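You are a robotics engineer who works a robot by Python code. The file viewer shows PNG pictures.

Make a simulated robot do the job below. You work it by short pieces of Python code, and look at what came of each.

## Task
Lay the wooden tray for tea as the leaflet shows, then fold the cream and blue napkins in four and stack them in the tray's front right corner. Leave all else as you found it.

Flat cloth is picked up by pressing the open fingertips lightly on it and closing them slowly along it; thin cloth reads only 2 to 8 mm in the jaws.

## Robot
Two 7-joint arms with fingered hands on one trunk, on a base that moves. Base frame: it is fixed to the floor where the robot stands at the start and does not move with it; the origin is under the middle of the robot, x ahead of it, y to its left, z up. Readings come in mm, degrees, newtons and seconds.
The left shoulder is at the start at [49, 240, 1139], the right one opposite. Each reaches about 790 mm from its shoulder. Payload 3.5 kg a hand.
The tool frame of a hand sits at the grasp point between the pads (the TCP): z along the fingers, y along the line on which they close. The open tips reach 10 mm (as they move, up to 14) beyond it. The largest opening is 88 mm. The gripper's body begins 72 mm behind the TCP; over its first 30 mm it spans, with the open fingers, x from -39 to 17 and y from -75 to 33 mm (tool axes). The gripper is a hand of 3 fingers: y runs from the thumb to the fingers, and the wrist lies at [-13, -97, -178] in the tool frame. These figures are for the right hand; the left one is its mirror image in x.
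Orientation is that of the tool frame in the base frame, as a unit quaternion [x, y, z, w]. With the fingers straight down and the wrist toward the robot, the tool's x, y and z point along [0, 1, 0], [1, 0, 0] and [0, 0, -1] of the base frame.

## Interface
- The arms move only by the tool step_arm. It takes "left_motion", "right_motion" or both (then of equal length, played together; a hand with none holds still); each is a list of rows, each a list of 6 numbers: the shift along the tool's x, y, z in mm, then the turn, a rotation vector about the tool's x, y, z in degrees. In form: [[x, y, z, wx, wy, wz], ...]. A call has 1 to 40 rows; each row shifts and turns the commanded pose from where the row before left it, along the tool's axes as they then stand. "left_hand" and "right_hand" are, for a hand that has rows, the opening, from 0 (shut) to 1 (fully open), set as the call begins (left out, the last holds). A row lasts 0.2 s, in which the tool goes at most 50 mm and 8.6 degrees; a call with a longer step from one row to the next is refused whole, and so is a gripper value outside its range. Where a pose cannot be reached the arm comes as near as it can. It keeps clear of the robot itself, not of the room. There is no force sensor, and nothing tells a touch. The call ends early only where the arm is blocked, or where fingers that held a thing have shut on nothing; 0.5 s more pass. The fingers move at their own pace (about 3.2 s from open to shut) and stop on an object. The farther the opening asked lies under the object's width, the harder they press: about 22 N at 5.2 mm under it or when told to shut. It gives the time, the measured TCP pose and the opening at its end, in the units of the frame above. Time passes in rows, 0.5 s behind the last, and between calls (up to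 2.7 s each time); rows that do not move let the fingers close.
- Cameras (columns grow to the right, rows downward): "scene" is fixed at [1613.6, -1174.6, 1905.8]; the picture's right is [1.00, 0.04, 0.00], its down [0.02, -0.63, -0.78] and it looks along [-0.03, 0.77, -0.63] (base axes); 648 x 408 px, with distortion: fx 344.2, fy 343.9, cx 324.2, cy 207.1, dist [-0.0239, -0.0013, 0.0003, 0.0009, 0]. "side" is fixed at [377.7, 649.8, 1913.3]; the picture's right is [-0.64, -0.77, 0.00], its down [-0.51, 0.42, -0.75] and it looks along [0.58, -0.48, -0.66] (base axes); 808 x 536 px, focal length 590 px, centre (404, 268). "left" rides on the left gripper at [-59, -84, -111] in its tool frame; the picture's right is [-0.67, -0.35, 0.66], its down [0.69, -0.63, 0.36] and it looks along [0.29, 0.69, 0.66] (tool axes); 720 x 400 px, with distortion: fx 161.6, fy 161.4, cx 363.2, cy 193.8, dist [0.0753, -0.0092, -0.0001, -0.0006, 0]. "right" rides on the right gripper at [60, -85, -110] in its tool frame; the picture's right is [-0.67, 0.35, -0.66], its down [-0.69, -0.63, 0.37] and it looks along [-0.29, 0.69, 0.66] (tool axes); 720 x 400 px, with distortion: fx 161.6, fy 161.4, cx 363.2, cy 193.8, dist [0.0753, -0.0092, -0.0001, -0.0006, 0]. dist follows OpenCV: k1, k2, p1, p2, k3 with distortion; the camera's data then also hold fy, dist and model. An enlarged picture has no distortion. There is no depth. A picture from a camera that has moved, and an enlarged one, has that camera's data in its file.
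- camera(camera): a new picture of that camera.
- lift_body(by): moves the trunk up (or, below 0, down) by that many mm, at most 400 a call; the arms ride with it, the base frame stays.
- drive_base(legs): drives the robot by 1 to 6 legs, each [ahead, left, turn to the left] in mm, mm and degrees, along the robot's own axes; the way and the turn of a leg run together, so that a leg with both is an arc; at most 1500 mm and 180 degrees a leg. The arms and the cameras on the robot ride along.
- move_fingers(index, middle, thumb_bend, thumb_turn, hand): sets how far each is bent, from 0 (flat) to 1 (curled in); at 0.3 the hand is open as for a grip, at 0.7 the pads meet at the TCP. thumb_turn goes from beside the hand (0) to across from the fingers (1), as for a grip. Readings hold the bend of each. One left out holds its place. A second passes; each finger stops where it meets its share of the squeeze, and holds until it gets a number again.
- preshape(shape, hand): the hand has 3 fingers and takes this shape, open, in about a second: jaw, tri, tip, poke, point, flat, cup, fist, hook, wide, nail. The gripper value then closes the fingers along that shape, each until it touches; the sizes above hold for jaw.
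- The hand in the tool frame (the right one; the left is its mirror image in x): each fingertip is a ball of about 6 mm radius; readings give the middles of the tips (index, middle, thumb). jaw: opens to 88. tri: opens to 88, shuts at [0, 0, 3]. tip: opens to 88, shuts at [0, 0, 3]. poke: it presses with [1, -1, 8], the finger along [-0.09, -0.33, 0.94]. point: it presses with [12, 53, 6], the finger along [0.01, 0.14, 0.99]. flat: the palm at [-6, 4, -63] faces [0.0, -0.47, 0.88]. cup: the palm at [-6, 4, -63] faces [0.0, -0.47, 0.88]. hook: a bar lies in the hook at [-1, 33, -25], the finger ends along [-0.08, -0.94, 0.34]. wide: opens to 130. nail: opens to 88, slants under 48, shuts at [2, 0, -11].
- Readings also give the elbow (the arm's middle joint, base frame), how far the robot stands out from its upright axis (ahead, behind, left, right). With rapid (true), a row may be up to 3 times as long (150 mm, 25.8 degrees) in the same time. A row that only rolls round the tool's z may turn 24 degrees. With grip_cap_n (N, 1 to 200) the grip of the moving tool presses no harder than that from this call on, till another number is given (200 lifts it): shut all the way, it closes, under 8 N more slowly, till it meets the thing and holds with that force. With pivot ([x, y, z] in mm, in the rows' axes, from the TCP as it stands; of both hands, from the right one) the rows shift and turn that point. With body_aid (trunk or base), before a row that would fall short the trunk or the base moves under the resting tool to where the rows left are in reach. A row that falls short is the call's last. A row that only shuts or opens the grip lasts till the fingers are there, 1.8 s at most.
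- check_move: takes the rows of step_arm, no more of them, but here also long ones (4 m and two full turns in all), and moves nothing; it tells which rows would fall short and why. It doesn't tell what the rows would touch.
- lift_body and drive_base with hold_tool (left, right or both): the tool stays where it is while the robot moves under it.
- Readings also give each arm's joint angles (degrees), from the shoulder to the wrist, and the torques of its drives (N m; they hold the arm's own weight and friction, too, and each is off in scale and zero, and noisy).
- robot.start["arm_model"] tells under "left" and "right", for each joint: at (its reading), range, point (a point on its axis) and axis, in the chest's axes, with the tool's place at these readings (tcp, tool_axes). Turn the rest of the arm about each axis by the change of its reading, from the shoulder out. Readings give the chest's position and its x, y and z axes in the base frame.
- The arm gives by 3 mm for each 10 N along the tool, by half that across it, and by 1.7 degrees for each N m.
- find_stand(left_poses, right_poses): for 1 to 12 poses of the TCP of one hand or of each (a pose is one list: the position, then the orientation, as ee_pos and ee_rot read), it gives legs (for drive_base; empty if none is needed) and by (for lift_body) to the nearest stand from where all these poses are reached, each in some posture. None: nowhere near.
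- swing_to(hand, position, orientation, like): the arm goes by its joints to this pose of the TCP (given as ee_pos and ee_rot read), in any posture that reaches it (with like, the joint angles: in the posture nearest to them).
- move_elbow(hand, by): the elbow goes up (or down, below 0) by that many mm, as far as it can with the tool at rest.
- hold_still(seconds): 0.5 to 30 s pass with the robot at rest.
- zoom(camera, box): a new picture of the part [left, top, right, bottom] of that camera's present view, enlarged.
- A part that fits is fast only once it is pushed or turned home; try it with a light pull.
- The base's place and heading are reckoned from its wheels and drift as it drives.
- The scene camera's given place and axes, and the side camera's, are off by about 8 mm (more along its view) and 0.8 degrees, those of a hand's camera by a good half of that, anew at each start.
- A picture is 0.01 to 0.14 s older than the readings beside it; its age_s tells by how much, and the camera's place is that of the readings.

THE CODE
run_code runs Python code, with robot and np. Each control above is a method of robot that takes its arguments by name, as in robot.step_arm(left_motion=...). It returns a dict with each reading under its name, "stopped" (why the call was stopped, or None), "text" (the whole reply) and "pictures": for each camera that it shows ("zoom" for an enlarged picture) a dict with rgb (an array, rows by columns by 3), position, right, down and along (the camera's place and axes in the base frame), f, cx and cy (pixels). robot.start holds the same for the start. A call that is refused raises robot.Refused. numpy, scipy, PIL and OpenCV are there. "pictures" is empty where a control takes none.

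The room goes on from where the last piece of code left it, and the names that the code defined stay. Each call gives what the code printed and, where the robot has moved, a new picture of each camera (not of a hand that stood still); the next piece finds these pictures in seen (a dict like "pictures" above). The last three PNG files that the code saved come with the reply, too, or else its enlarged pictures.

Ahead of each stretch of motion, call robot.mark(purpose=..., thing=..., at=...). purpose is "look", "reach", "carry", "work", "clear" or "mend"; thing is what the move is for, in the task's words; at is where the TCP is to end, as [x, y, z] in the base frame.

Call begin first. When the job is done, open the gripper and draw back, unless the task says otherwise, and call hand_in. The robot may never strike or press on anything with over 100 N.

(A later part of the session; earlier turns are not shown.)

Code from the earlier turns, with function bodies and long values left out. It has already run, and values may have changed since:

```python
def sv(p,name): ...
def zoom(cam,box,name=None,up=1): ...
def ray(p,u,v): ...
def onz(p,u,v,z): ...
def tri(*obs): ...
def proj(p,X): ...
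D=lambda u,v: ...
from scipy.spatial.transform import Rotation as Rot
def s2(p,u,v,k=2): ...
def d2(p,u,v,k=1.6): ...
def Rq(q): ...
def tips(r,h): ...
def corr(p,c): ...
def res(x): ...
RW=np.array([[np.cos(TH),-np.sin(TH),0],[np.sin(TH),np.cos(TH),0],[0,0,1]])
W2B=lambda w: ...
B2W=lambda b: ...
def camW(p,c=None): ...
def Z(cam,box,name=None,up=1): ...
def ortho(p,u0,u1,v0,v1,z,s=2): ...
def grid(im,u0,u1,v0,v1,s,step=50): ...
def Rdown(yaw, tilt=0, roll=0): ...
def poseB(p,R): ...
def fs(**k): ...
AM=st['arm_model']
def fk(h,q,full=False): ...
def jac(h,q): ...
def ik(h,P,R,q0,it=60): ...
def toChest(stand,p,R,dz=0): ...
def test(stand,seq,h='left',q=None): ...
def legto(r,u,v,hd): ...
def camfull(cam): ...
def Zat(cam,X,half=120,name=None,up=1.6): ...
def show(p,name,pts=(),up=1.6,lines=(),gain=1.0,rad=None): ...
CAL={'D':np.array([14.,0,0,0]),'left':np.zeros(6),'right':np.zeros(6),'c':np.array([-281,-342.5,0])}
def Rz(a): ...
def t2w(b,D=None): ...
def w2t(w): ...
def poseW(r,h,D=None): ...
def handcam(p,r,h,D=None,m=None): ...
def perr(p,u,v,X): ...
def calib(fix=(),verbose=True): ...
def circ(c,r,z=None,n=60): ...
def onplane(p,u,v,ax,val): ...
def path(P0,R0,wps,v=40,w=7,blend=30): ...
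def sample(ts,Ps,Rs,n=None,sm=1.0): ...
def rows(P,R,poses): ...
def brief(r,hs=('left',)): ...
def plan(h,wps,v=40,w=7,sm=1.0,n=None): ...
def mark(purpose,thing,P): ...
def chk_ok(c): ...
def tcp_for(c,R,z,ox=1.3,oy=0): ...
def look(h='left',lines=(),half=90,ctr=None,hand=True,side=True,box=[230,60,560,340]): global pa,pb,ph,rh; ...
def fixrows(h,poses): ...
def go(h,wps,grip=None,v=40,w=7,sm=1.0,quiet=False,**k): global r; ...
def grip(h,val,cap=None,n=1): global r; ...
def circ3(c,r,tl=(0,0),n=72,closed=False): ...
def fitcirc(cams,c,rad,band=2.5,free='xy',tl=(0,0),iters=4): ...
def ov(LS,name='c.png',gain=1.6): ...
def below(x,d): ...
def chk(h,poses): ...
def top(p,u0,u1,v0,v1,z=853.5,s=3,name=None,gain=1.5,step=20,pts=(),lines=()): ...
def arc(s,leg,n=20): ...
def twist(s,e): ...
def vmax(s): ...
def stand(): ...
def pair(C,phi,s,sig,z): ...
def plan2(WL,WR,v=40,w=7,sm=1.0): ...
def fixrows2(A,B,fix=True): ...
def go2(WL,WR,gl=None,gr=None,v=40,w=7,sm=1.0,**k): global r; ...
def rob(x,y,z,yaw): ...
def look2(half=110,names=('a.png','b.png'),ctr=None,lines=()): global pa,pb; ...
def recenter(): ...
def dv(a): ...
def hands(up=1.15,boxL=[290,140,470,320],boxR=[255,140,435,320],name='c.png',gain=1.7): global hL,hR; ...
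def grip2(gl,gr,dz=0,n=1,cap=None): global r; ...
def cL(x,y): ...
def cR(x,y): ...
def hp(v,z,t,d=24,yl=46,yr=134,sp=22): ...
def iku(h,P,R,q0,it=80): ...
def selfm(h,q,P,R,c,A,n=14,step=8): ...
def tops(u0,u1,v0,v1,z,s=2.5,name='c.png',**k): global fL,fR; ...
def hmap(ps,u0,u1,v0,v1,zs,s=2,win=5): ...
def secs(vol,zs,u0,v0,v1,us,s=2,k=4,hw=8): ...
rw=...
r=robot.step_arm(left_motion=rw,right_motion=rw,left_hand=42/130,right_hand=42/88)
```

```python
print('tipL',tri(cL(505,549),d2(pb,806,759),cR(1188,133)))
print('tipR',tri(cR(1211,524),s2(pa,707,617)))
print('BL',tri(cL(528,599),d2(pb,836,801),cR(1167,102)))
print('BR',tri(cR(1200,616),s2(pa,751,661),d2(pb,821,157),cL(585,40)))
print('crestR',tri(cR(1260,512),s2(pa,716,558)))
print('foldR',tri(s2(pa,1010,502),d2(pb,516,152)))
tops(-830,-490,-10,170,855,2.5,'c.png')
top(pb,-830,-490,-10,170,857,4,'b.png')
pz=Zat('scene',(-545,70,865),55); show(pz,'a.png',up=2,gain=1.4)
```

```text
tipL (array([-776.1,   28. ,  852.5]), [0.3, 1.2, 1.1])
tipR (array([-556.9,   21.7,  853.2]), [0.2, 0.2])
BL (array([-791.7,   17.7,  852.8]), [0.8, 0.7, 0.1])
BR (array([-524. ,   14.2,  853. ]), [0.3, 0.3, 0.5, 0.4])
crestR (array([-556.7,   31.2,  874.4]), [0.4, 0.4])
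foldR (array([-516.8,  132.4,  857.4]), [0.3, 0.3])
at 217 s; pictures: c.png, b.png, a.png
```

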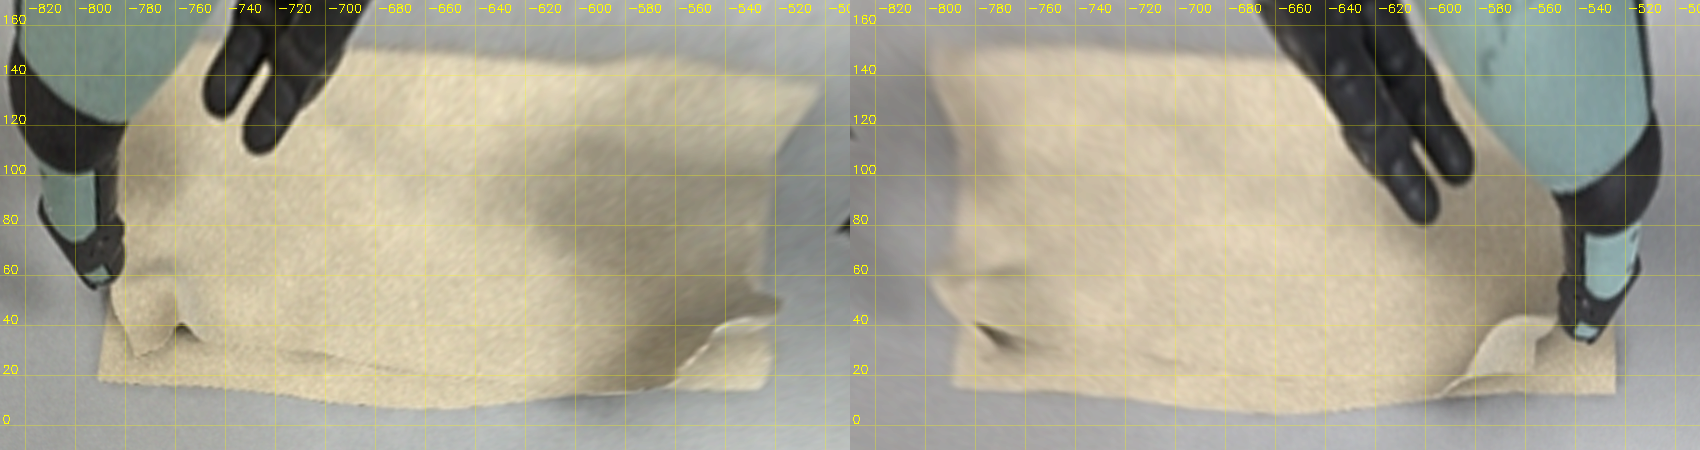

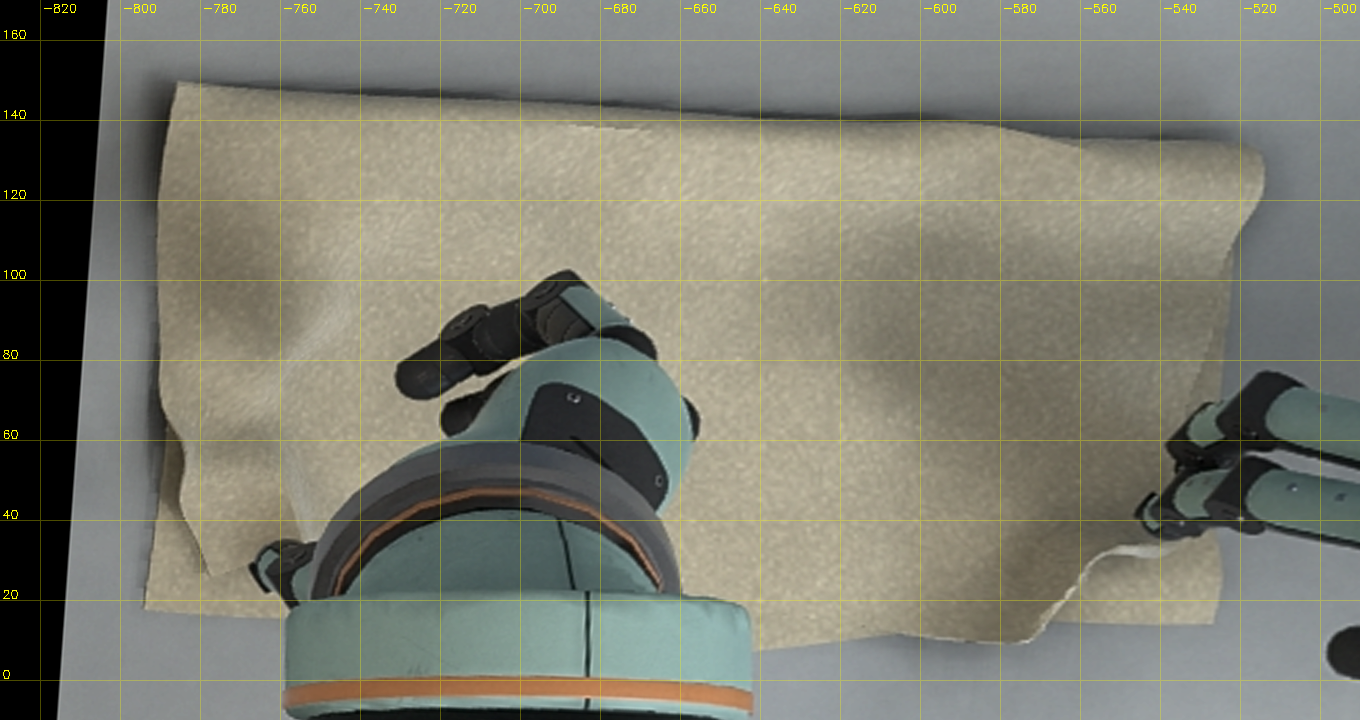

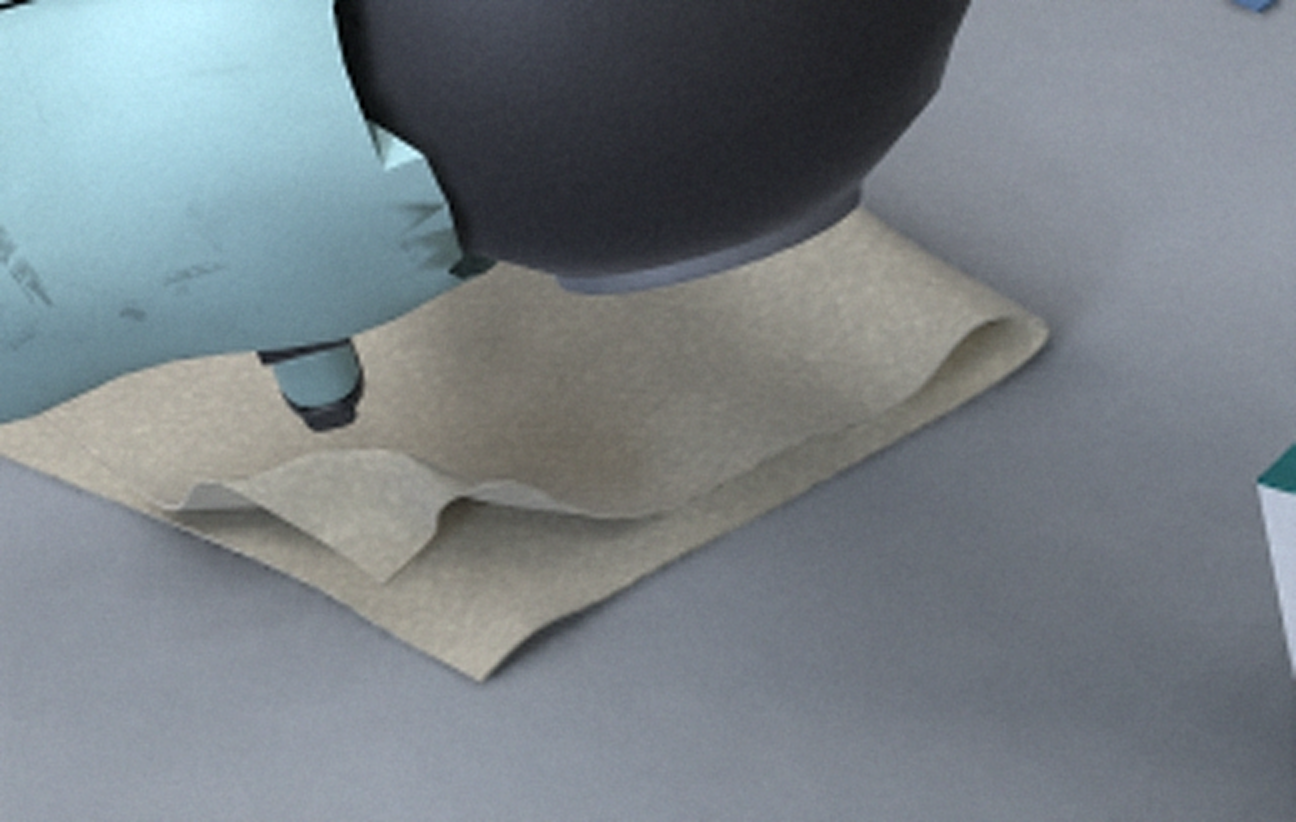

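```python
print(r['right_bend'],r['right_fingertips'],r['left_bend'],r['left_fingertips'])
S=stand(); print(S)
def fam(h,S,pos,R,q0,n=4,step=24,dz=0):
    P,Rc,c,A=toChest(S,pos,R,dz); rg=np.array(AM[h]['range'])
    for k,q,e,el in selfm(h,q0,P,Rc,c,A,n=n,step=step):
        print('  ',k,q.round(),el.round(),round(e),'margin',np.minimum(q-rg[:,0],rg[:,1]-q).min().round())
q2=np.array(r['right_joint angles'])*[1,1,1,1,1,-1,1]+[0,0,0,0,180,0,180]
print('right other branch, centre pinch'); fam('right',S,(-652,120,863),Rdown(177),q2)
print('right same branch'); fam('right',S,(-652,120,863),Rdown(177),r['right_joint angles'],n=2)
print('left'); fam('left',S,(-656,38,863),Rdown(-3),r['left_joint angles'])
```

```text
[0.51, 0.51, 0.53, 1.0] [[4.9, 26.7, 3.5], [-9.2, 26.9, 4.0], [0.0, -27.7, 1.5]] [0.51, 0.51, 0.51, 1.0] [[-4.7, 27.3, 3.0], [9.9, 26.6, 3.2], [-0.3, -27.6, 3.1]]
(np.float64(-650.7304547714784), np.float64(-441.50491383863823), np.float64(91.7706171597443))
right other branch, centre pinch
   -4 [ 114.   27. -137.   70.  208.  -39.  -85.] [-435.  -59. 1223.] 0 margin -44.0
   -3 [ 110.   31. -128.   71.  190.  -38.  -74.] [-412.  -57. 1209.] 0 margin -26.0
   -2 [ 105.   34. -118.   71.  172.  -39.  -62.] [-392.  -55. 1192.] 0 margin -8.0
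   -1 [  99.   36. -107.   71.  156.  -42.  -51.] [-374.  -56. 1169.] 0 margin 8.0
   0 [ 92.  38. -94.  71. 141. -48. -41.] [-359.  -58. 1141.] 0 margin 23.0
   1 [ 84.  37. -80.  71. 129. -56. -32.] [-350.  -64. 1106.] 0 margin 35.0
   2 [ 76.  35. -65.  71. 118. -67. -25.] [-349.  -72. 1068.] 0 margin 46.0
   3 [ 69.  30. -50.  71. 109. -79. -21.] [-359.  -83. 1029.] 0 margin 53.0
   4 [ 62.  23. -35.  70. 101. -92. -18.] [-381.  -97.  993.] 0 margin 46.0
right same branch
   -2 [ 103.   35. -113.   71.  -35.   40. -258.] [-384.  -55. 1183.] 0 margin -86.0
   -1 [  97.   37. -102.   71.  -53.   44. -250.] [-368.  -57. 1159.] 0 margin -78.0
   0 [  90.   38.  -90.   71.  -70.   51. -244.] [-355.  -60. 1129.] 0 margin -72.0
   1 [  82.   37.  -76.   71.  -86.   59. -242.] [-349.  -66. 1096.] 0 margin -70.0
   2 [  75.   34.  -63.   71. -101.   69. -242.] [-350.  -74. 1062.] 0 margin -70.0
left
   -4 [ 92.  40. -94.  89. 130. -44. -33.] [-983.  -80. 1146.] 0 margin 34.0
   -3 [ 83.  39. -80.  89. 120. -55. -24.] [-993.  -88. 1103.] 0 margin 44.0
   -2 [ 73.  36. -66.  89. 112. -67. -18.] [-994.  -99. 1057.] 0 margin 52.0
   -1 [ 64.  31. -51.  88. 107. -81. -14.] [-981. -115. 1010.] 0 margin 54.0
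   0 [ 57.  23. -38.  88. 102. -96. -10.] [-955. -134.  967.] 0 margin 46.0
   1 [  51.   13.  -25.   88.   97. -112.   -8.] [-916. -155.  934.] 0 margin 36.0
   2 [  47.    1.  -12.   87.   93. -127.   -7.] [-867. -175.  914.] 0 margin 24.0
   3 [  46.  -11.    1.   87.   87. -142.   -7.] [-813. -194.  912.] 0 margin 12.0
   4 [  48.  -23.   15.   87.   79. -153.  -10.] [-762. -207.  926.] 0 margin 0.0
at 217 s; pictures: none, as the robot has not moved
```

```python
mark('work','cream napkin',(-577.5,52,860.5))
Rr=Rdown(124,4)
go('right',[((-564,32,885),Rr,14),((-567,36.5,876),Rr,7),((-577.5,52,861),Rr,6)],sm=0.7)
pz=Zat('scene',(-550,50,865),55); show(pz,'a.png',up=2,gain=1.4)
hands(boxL=[330,20,480,170],boxR=[260,150,420,310])
```

```text
t 219.7 stopped None
 right P [-577.7   51.7  863.4] yaw 123.9 z [-0.04, 0.05, -1.0] grip 41.2 q [84, 58, -91, 116, -155, 53, -126] elb [-252. -111. 1144.] tq [8.9, 2.4, 3.3, -0.2, 0.0, 0.1, -0.1]
at 220 s; pictures: scene, right, side, a.png, c.png
```

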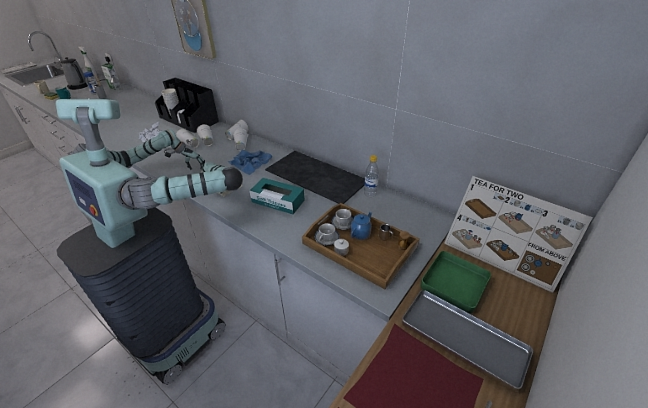

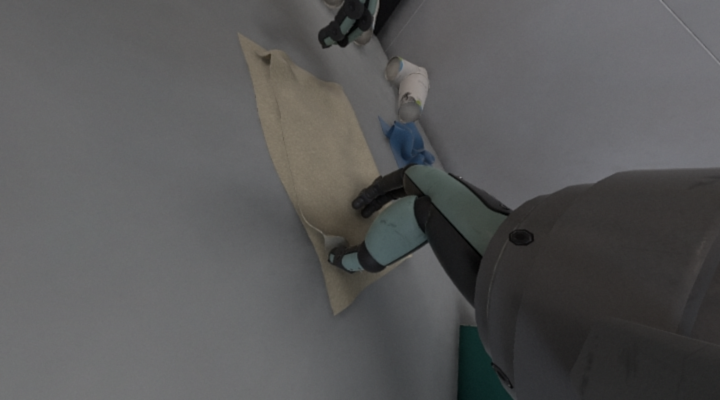

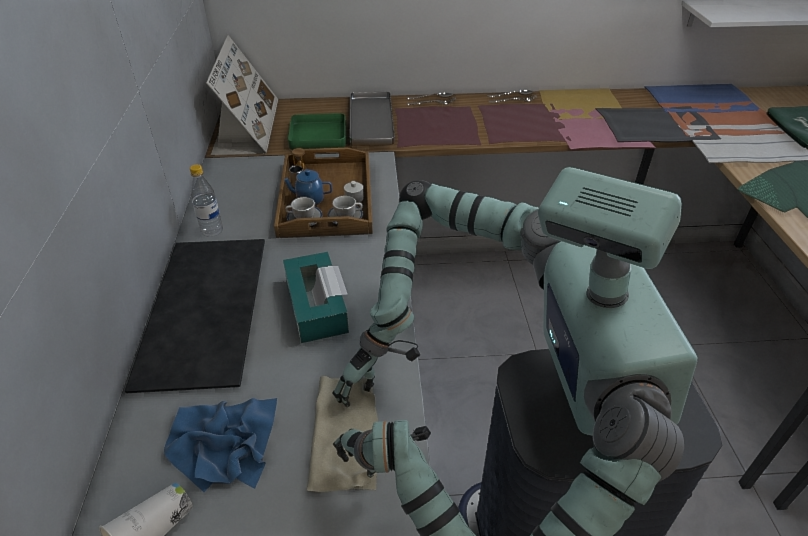

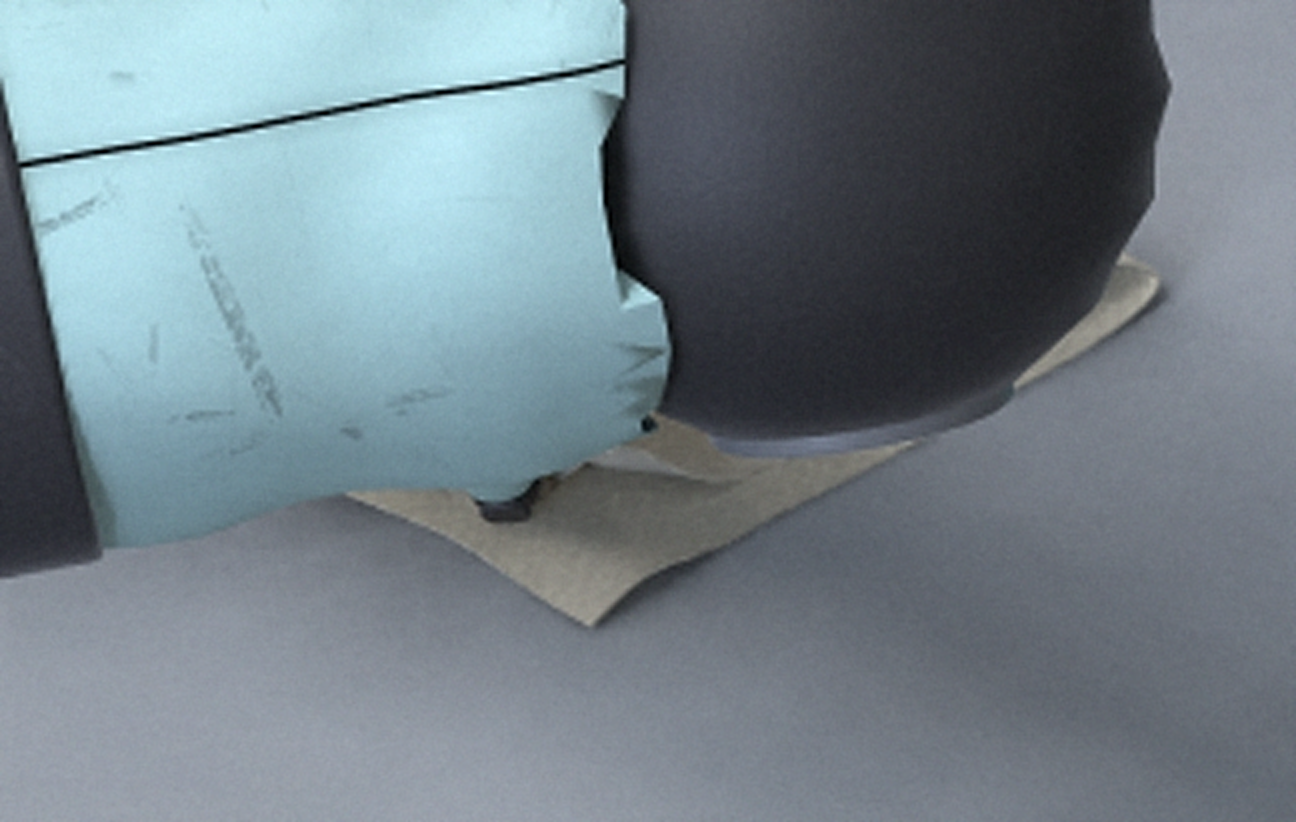

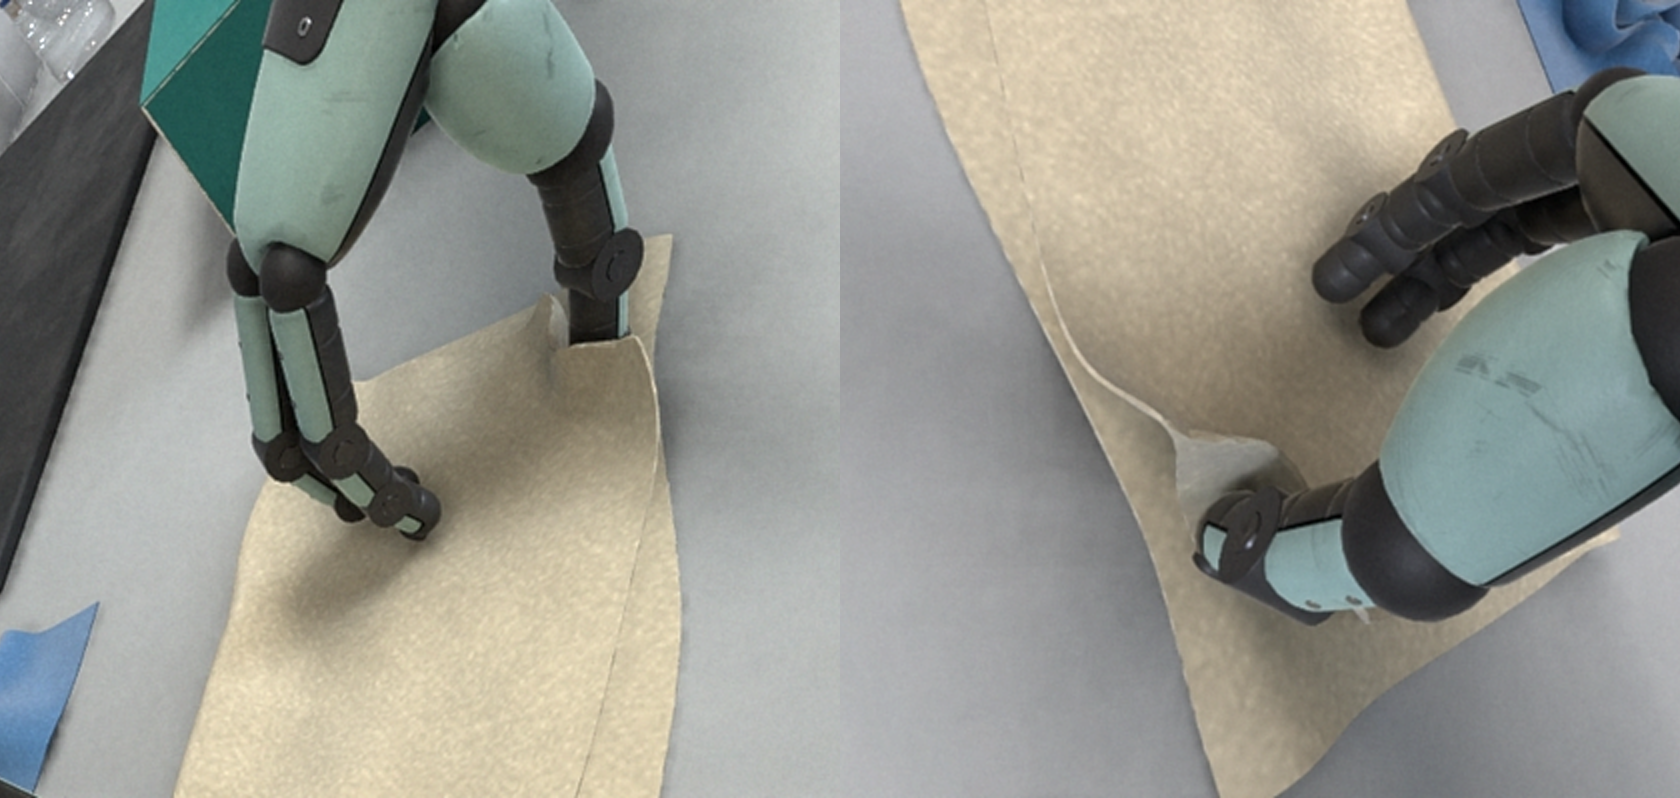

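```python
r=robot.move_fingers(hand='right',thumb_bend=0.33); brief(r,('right',)); print(r['right_bend'],r['right_fingertips'],t2w(tips(r,'right')))
pz=Zat('scene',(-550,50,865),55); show(pz,'a.png',up=2,gain=1.4)
hands(boxL=[330,20,480,170],boxR=[250,160,410,320])
```

```text
t 221.0 stopped None
 right P [-578.5   52.6  863.8] yaw 123.9 z [-0.04, 0.05, -1.0] grip 53.0 q [84, 58, -91, 116, -155, 53, -126] elb [-252. -111. 1144.] tq [7.6, 2.9, 2.7, 0.6, 0.2, 0.2, -0.0]
[0.51, 0.51, 0.36, 1.0] [[5.5, 27.6, 4.1], [-9.2, 26.9, 4.0], [-2.8, -41.0, 3.1]] [[-598.6   72.6  861.5]
 [-586.    80.2  861.5]
 [-553.4   20.4  858.1]]
at 221 s; pictures: scene, right, side, a.png, c.png
```

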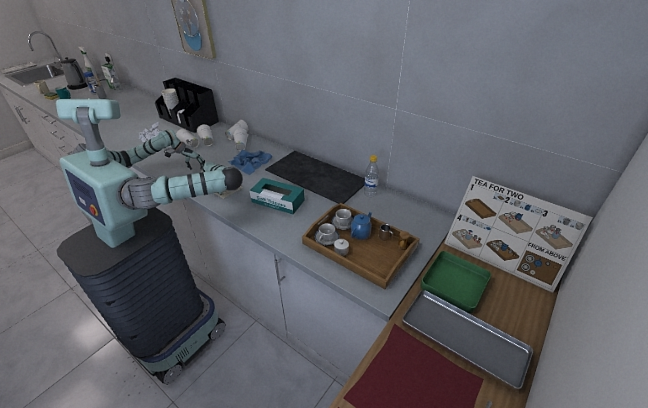

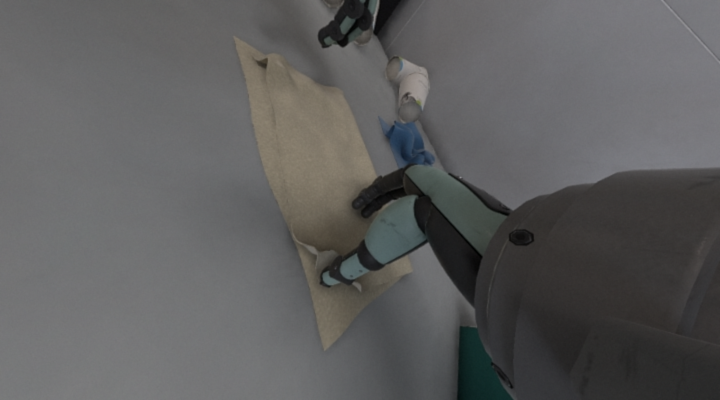

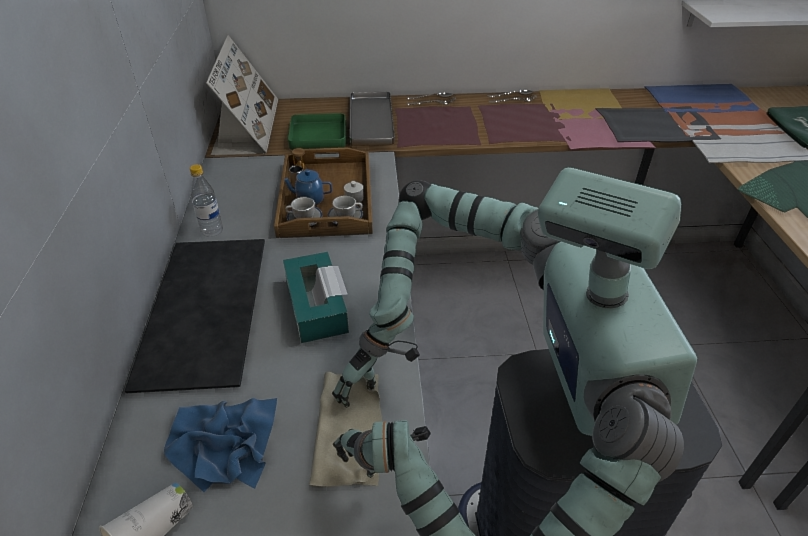

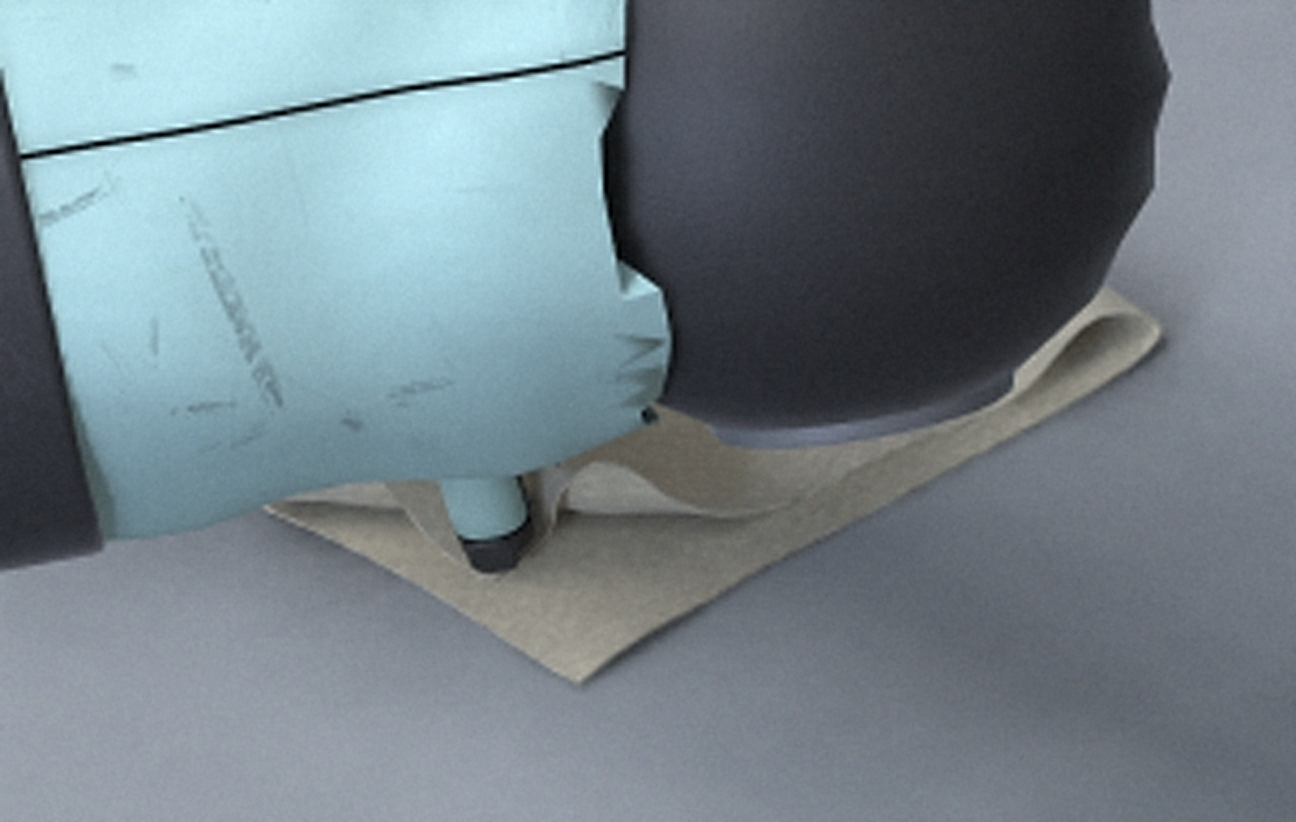

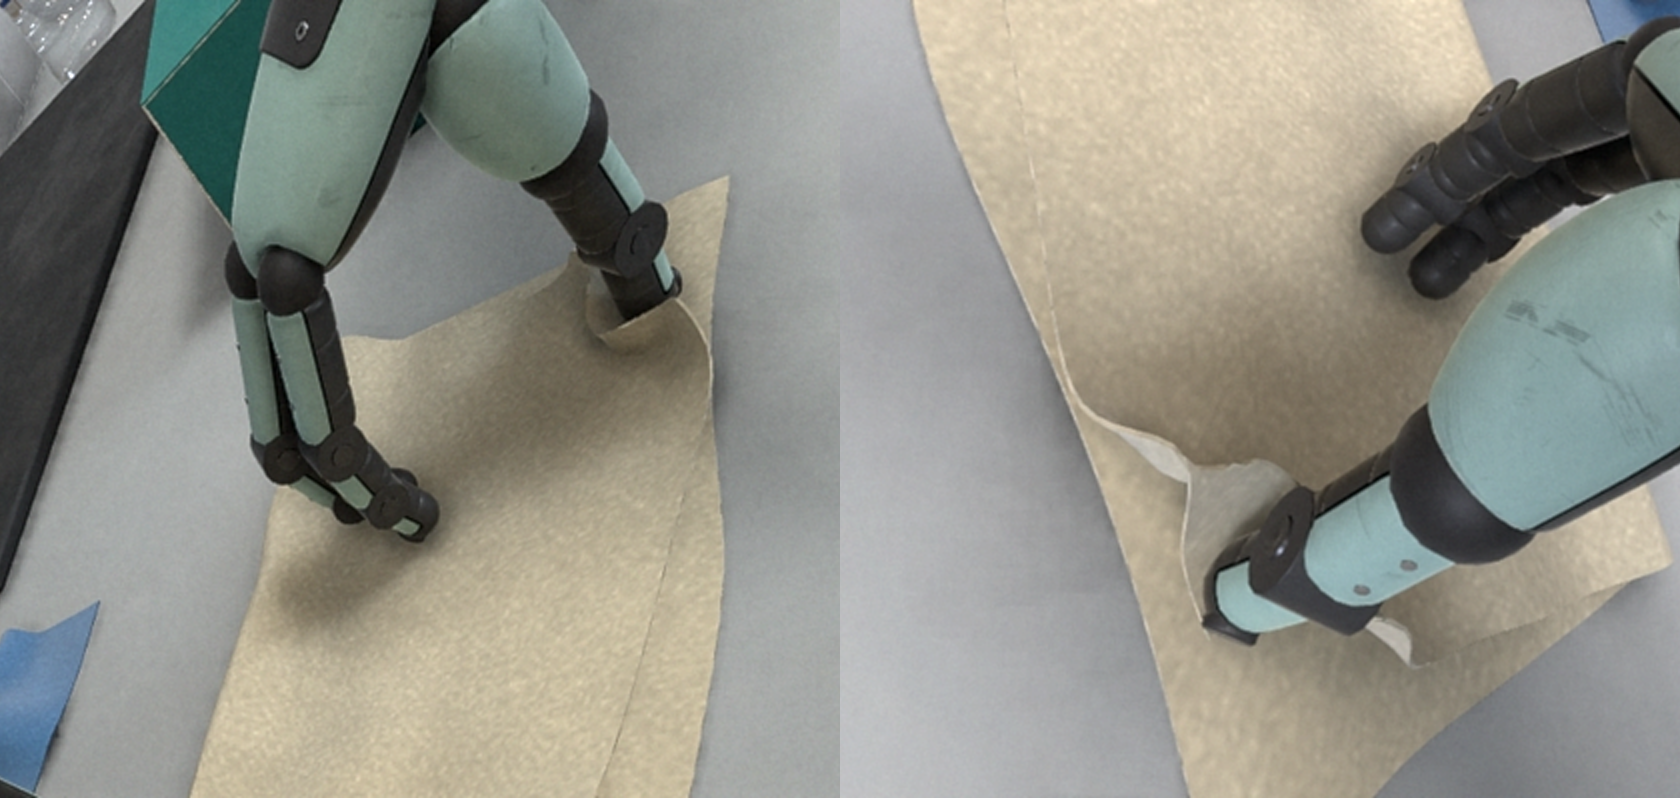

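```python
pb=Zat('side',(-645,70,860),150)
top(pb,-810,-480,-20,160,856,4,'b.png')
tops(-820,-480,-20,160,854,2.5,'c.png')
```

```text
at 221 s; pictures: b.png, c.png
```

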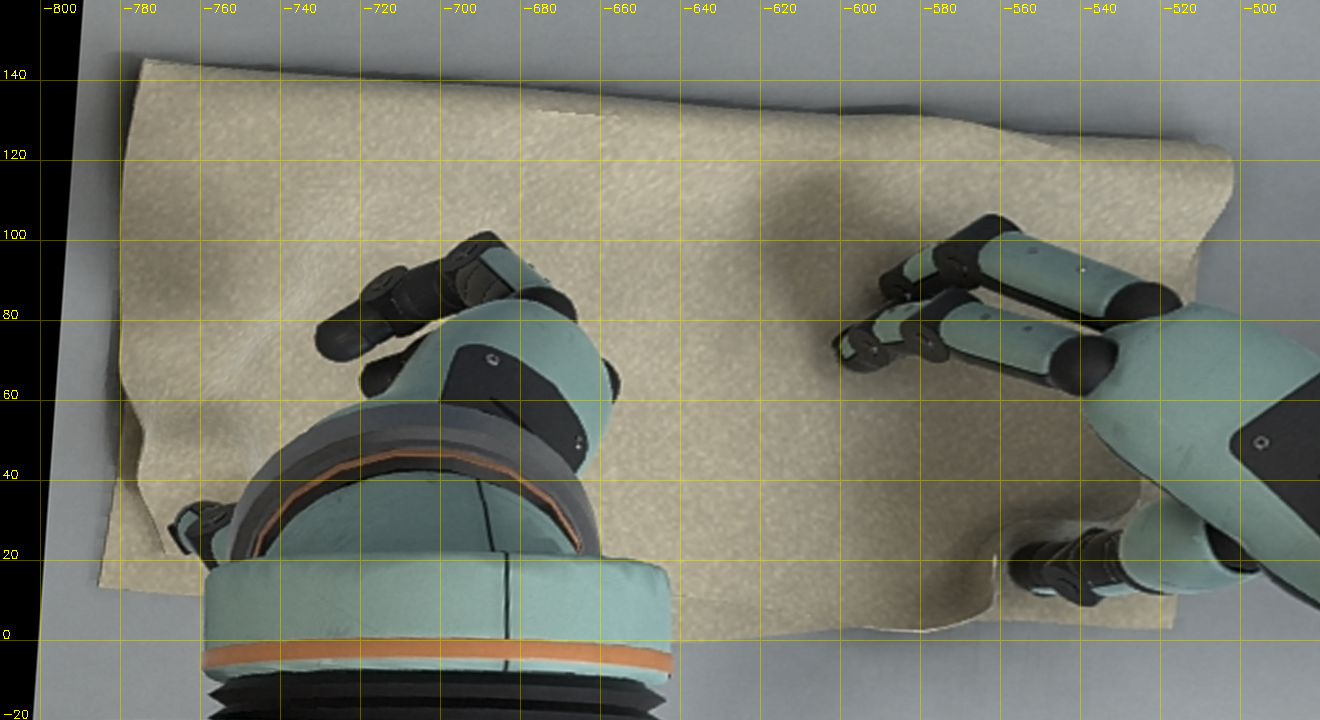

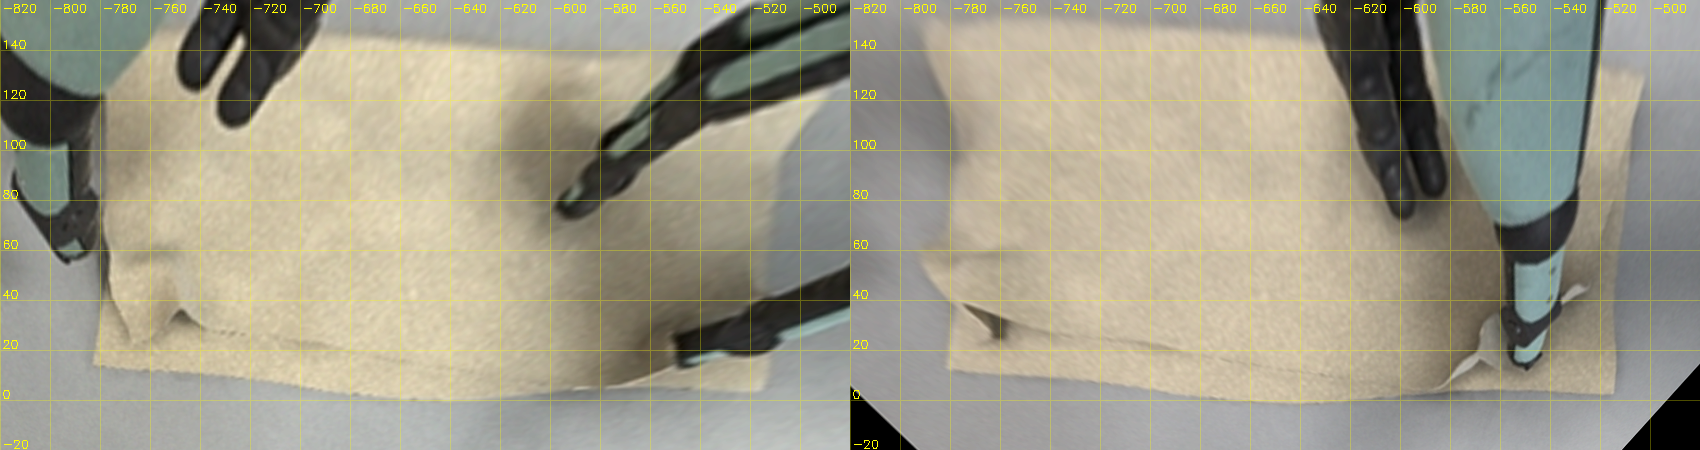

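```python
mark('reach','cream napkin',(-647.4,34,861.3))
Rl=Rdown(-3.4)
go('left',[((-665,36,895),Rdown(3),35),((-648,34,876),Rl,14),((-647.4,34,861.3),Rl,6)])
mark('work','cream napkin',(-556,44,862))
go('right',[((-575,51.5,862),Rr,4),((-556,44,862),Rr,5)],sm=0.7)
print(t2w(tips(r,'right')),t2w(tips(r,'left')))
pz=Zat('scene',(-545,40,865),55); show(pz,'a.png',up=2,gain=1.4)
hands(boxL=[300,90,500,290],boxR=[250,160,410,320])
```

```text
t 224.1 stopped None
 left P [-647.4   34.2  862. ] yaw -3.2 z [0.0, -0.01, -1.0] grip 41.9 q [56, 22, -38, 88, 101, -96, -10] elb [-948. -138.  967.] tq [10.8, 1.5, 3.0, 2.5, 0.1, -0.0, -0.0]
t 225.9 stopped None
 right P [-556.8   44.6  863.9] yaw 123.9 z [-0.04, 0.06, -1.0] grip 57.4 q [83, 62, -91, 120, -157, 52, -125] elb [-234. -124. 1147.] tq [8.6, 4.1, 4.0, 0.3, -0.1, 0.1, -0.1]
[[-576.9   64.6  861.8]
 [-564.3   72.3  861.9]
 [-529.7    8.8  857.1]] [[-620.2   27.8  859.2]
 [-620.1   42.5  858.9]
 [-673.6   35.5  858. ]]
at 226 s; pictures: scene, right, left, side, a.png, c.png
```

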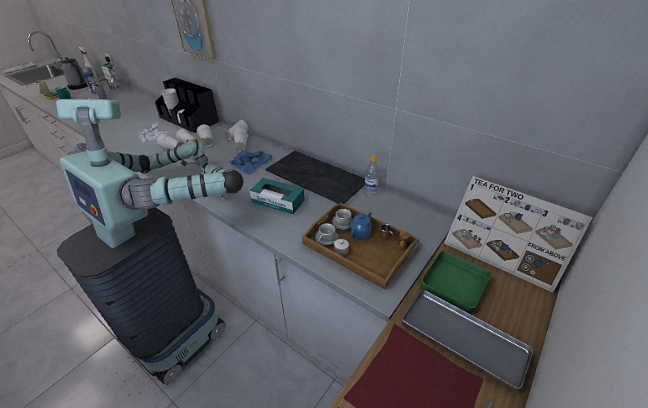

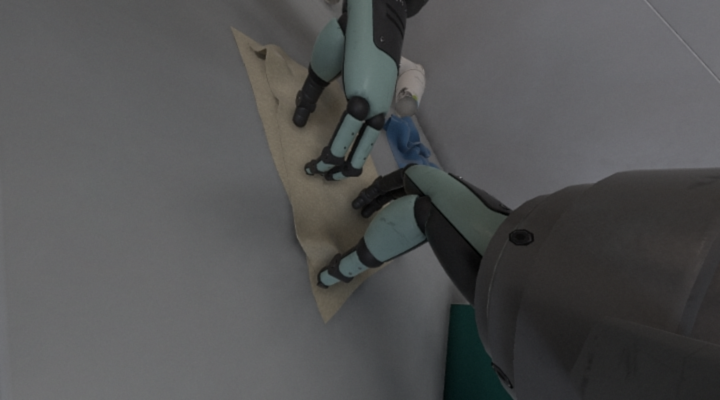

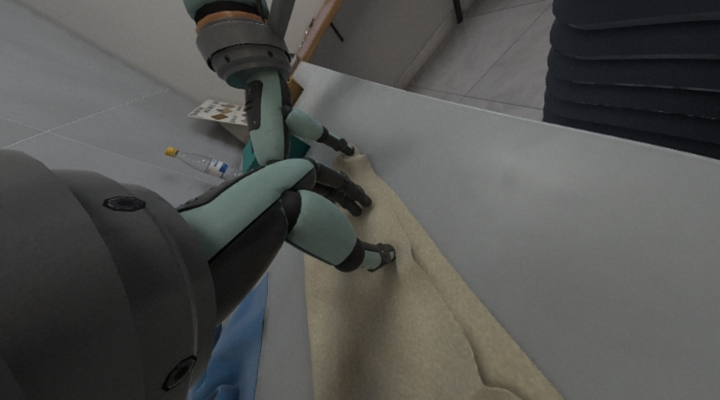

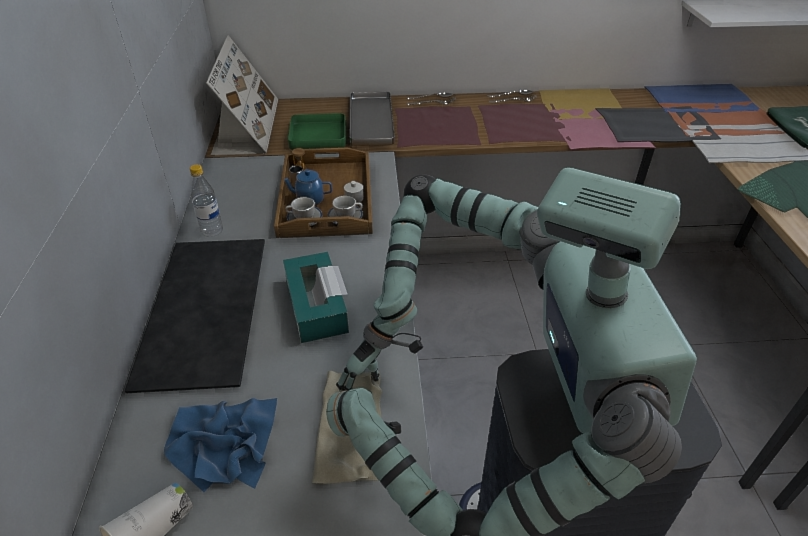

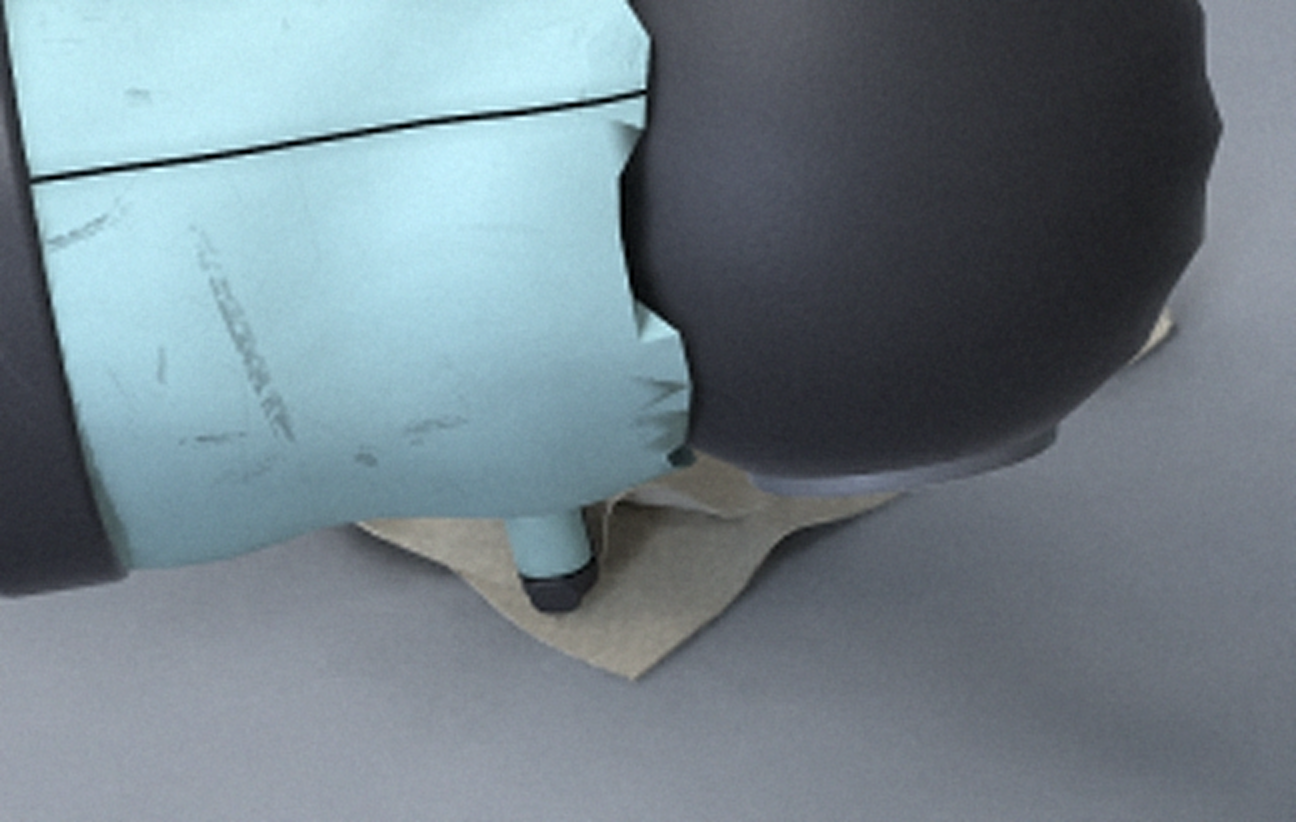

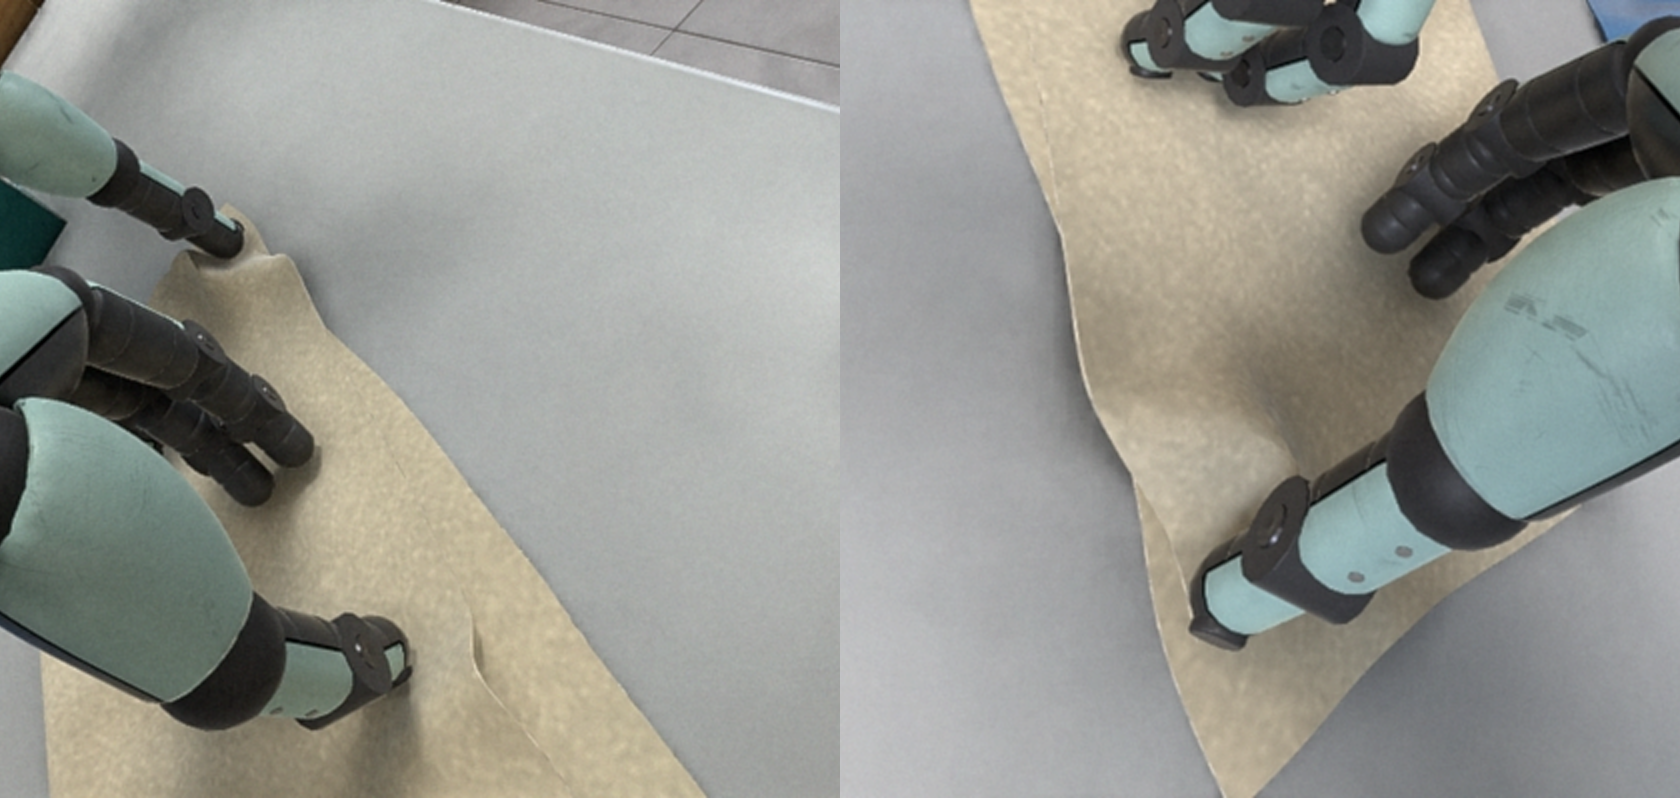

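```python
S=stand()
HP=np.array([[0,0,10],[0,55,5],[0,-55,5],[60,-85,-110],[80,-100,-125],[-39,-20,-80],[0,40,-60],[-13,-97,-178]],float)
def swingpts(h,qa,qb,S,n=21):
    _,_,c,A=toChest(S,(0,0,0),np.eye(3)); out=[]
    for t in np.linspace(0,1,n):
        P,R,pts=fk(h,np.array(qa)*(1-t)+np.array(qb)*t,True); Pw=c+A@P; Rw=A@R
        out.append((Pw,Rw,Pw+(HP*([1,1,1] if h=='right' else [-1,1,1]))@Rw.T,c+A@pts[3][0]))
    return out
def solve(h,pos,R,q0):
    P,Rc,c,A=toChest(S,pos,R); return iku(h,P,Rc,q0)[0]
qa=solve('right',(-490,30,985),Rdown(135),r['right_joint angles']); qb=solve('right',(-560,125,975),Rdown(176),[80,36,-72,71,123,-62,-28])
print(qa.round(),qb.round())
for Pw,Rw,X,el in swingpts('right',qa,qb,S,13): print(Pw.round(),Rw[:,2].round(2),'minz',X[:,2].min().round(),'minu',X[:,0].min().round(),el.round())
```

```text
[ 104.   83.  -96.  124. -107.   44. -166.] [ 85.  54. -68.  80. 136. -75. -25.]
[-490.   30.  985.] [-0.  0. -1.] minz 975.0 minu -529.0 [-186. -188. 1242.]
[-544.   25. 1011.] [-0.4 -0.2 -0.9] minz 1002.0 minu -576.0 [-192. -177. 1237.]
[-588.   36. 1054.] [-0.7 -0.3 -0.7] minz 1047.0 minu -611.0 [-199. -166. 1232.]
[-614.   67. 1103.] [-0.9 -0.2 -0.3] minz 1087.0 minu -628.0 [-206. -156. 1226.]
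[-618.  113. 1146.] [-1.  -0.1  0.1] minz 1116.0 minu -628.0 [-213. -146. 1220.]
[-602.  165. 1172.] [-0.9  0.2  0.4] minz 1121.0 minu -612.0 [-221. -137. 1213.]
[-573.  215. 1173.] [-0.7  0.6  0.5] minz 1110.0 minu -588.0 [-228. -128. 1205.]
[-540.  252. 1148.] [-0.3  0.9  0.4] minz 1089.0 minu -564.0 [-236. -120. 1197.]
[-514.  267. 1103.] [-0.1  1.   0.1] minz 1061.0 minu -548.0 [-244. -112. 1188.]
[-502.  257. 1051.] [ 0.1  0.9 -0.3] minz 1017.0 minu -546.0 [-252. -105. 1179.]
[-509.  225. 1005.] [ 0.2  0.7 -0.6] minz 981.0 minu -559.0 [-260.  -99. 1169.]
[-530.  178.  977.] [ 0.1  0.4 -0.9] minz 964.0 minu -584.0 [-269.  -94. 1159.]
[-560.  125.  975.] [ 0.  0. -1.] minz 965.0 minu -615.0 [-277.  -89. 1149.]
at 226 s; pictures: none, as the robot has not moved
```

```python
def quatB(R):
    Rw=Rz(CAL['D'][3])@RW.T
    return Rot.from_matrix(Rw.T@R).as_quat().tolist()
P0,R0=poseW(r,'right'); print(np.round(quatB(R0),3),r['right_ee_rot'],w2t(P0),r['right_ee_pos'])
mark('reach','cream napkin',(-590,122,950))
go('right',[((-556,44,885),Rr,12),((-515,35,965),Rdown(130),35)])
qb=solve('right',(-590,122,950),Rdown(176),[80,36,-72,71,123,-62,-28]); print(qb.round())
r=robot.swing_to(hand='right',position=w2t(np.array([-590,122,950.])).tolist(),orientation=quatB(Rdown(176)),like=qb.tolist()); brief(r,('left','right'))
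pb=Zat('side',(-645,70,860),150)
top(pb,-810,-480,-20,160,856,4,'b.png')
pa=Zat('scene',(-600,60,865),110); show(pa,'a.png',up=2,gain=1.4)
fR=handcam(zoom('right',[150,0,510,400]),r,'right'); top(fR,-810,-480,-20,160,854,4,'c.png',gain=1.7)
```

```text
[0. 1. 0. 0.] [0.009, 0.999, 0.036, 0.003] [1041.9  218.1  862.7] [1041.9, 218.1, 862.7]
t 227.9 stopped None
 right P [-514.7   35.   964.8] yaw 129.9 z [-0.0, -0.0, -1.0] grip 58.9 q [100, 76, -94, 124, -121, 48, -150] elb [-202. -166. 1231.] tq [9.8, 2.2, 5.4, -1.3, -0.2, -0.1, -0.0]
[ 85.  49. -69.  80. 132. -70. -24.]
t 232.2 stopped None
 left P [-647.    34.1  862.1] yaw -3.2 z [0.01, -0.01, -1.0] grip 41.2 q [56, 21, -37, 88, 101, -97, -10] elb [-947. -139.  965.] tq [10.0, 2.2, 3.0, 2.3, -0.0, -0.1, -0.0]
 right P [-589.9  121.5  949.8] yaw 176.0 z [0.0, -0.0, -1.0] grip 58.9 q [84, 48, -67, 79, 130, -72, -23] elb [-297.  -86. 1133.] tq [13.5, 3.6, 5.9, -0.1, 0.5, 0.2, -0.0]
at 232 s; pictures: scene, right, side, b.png, a.png, c.png
```

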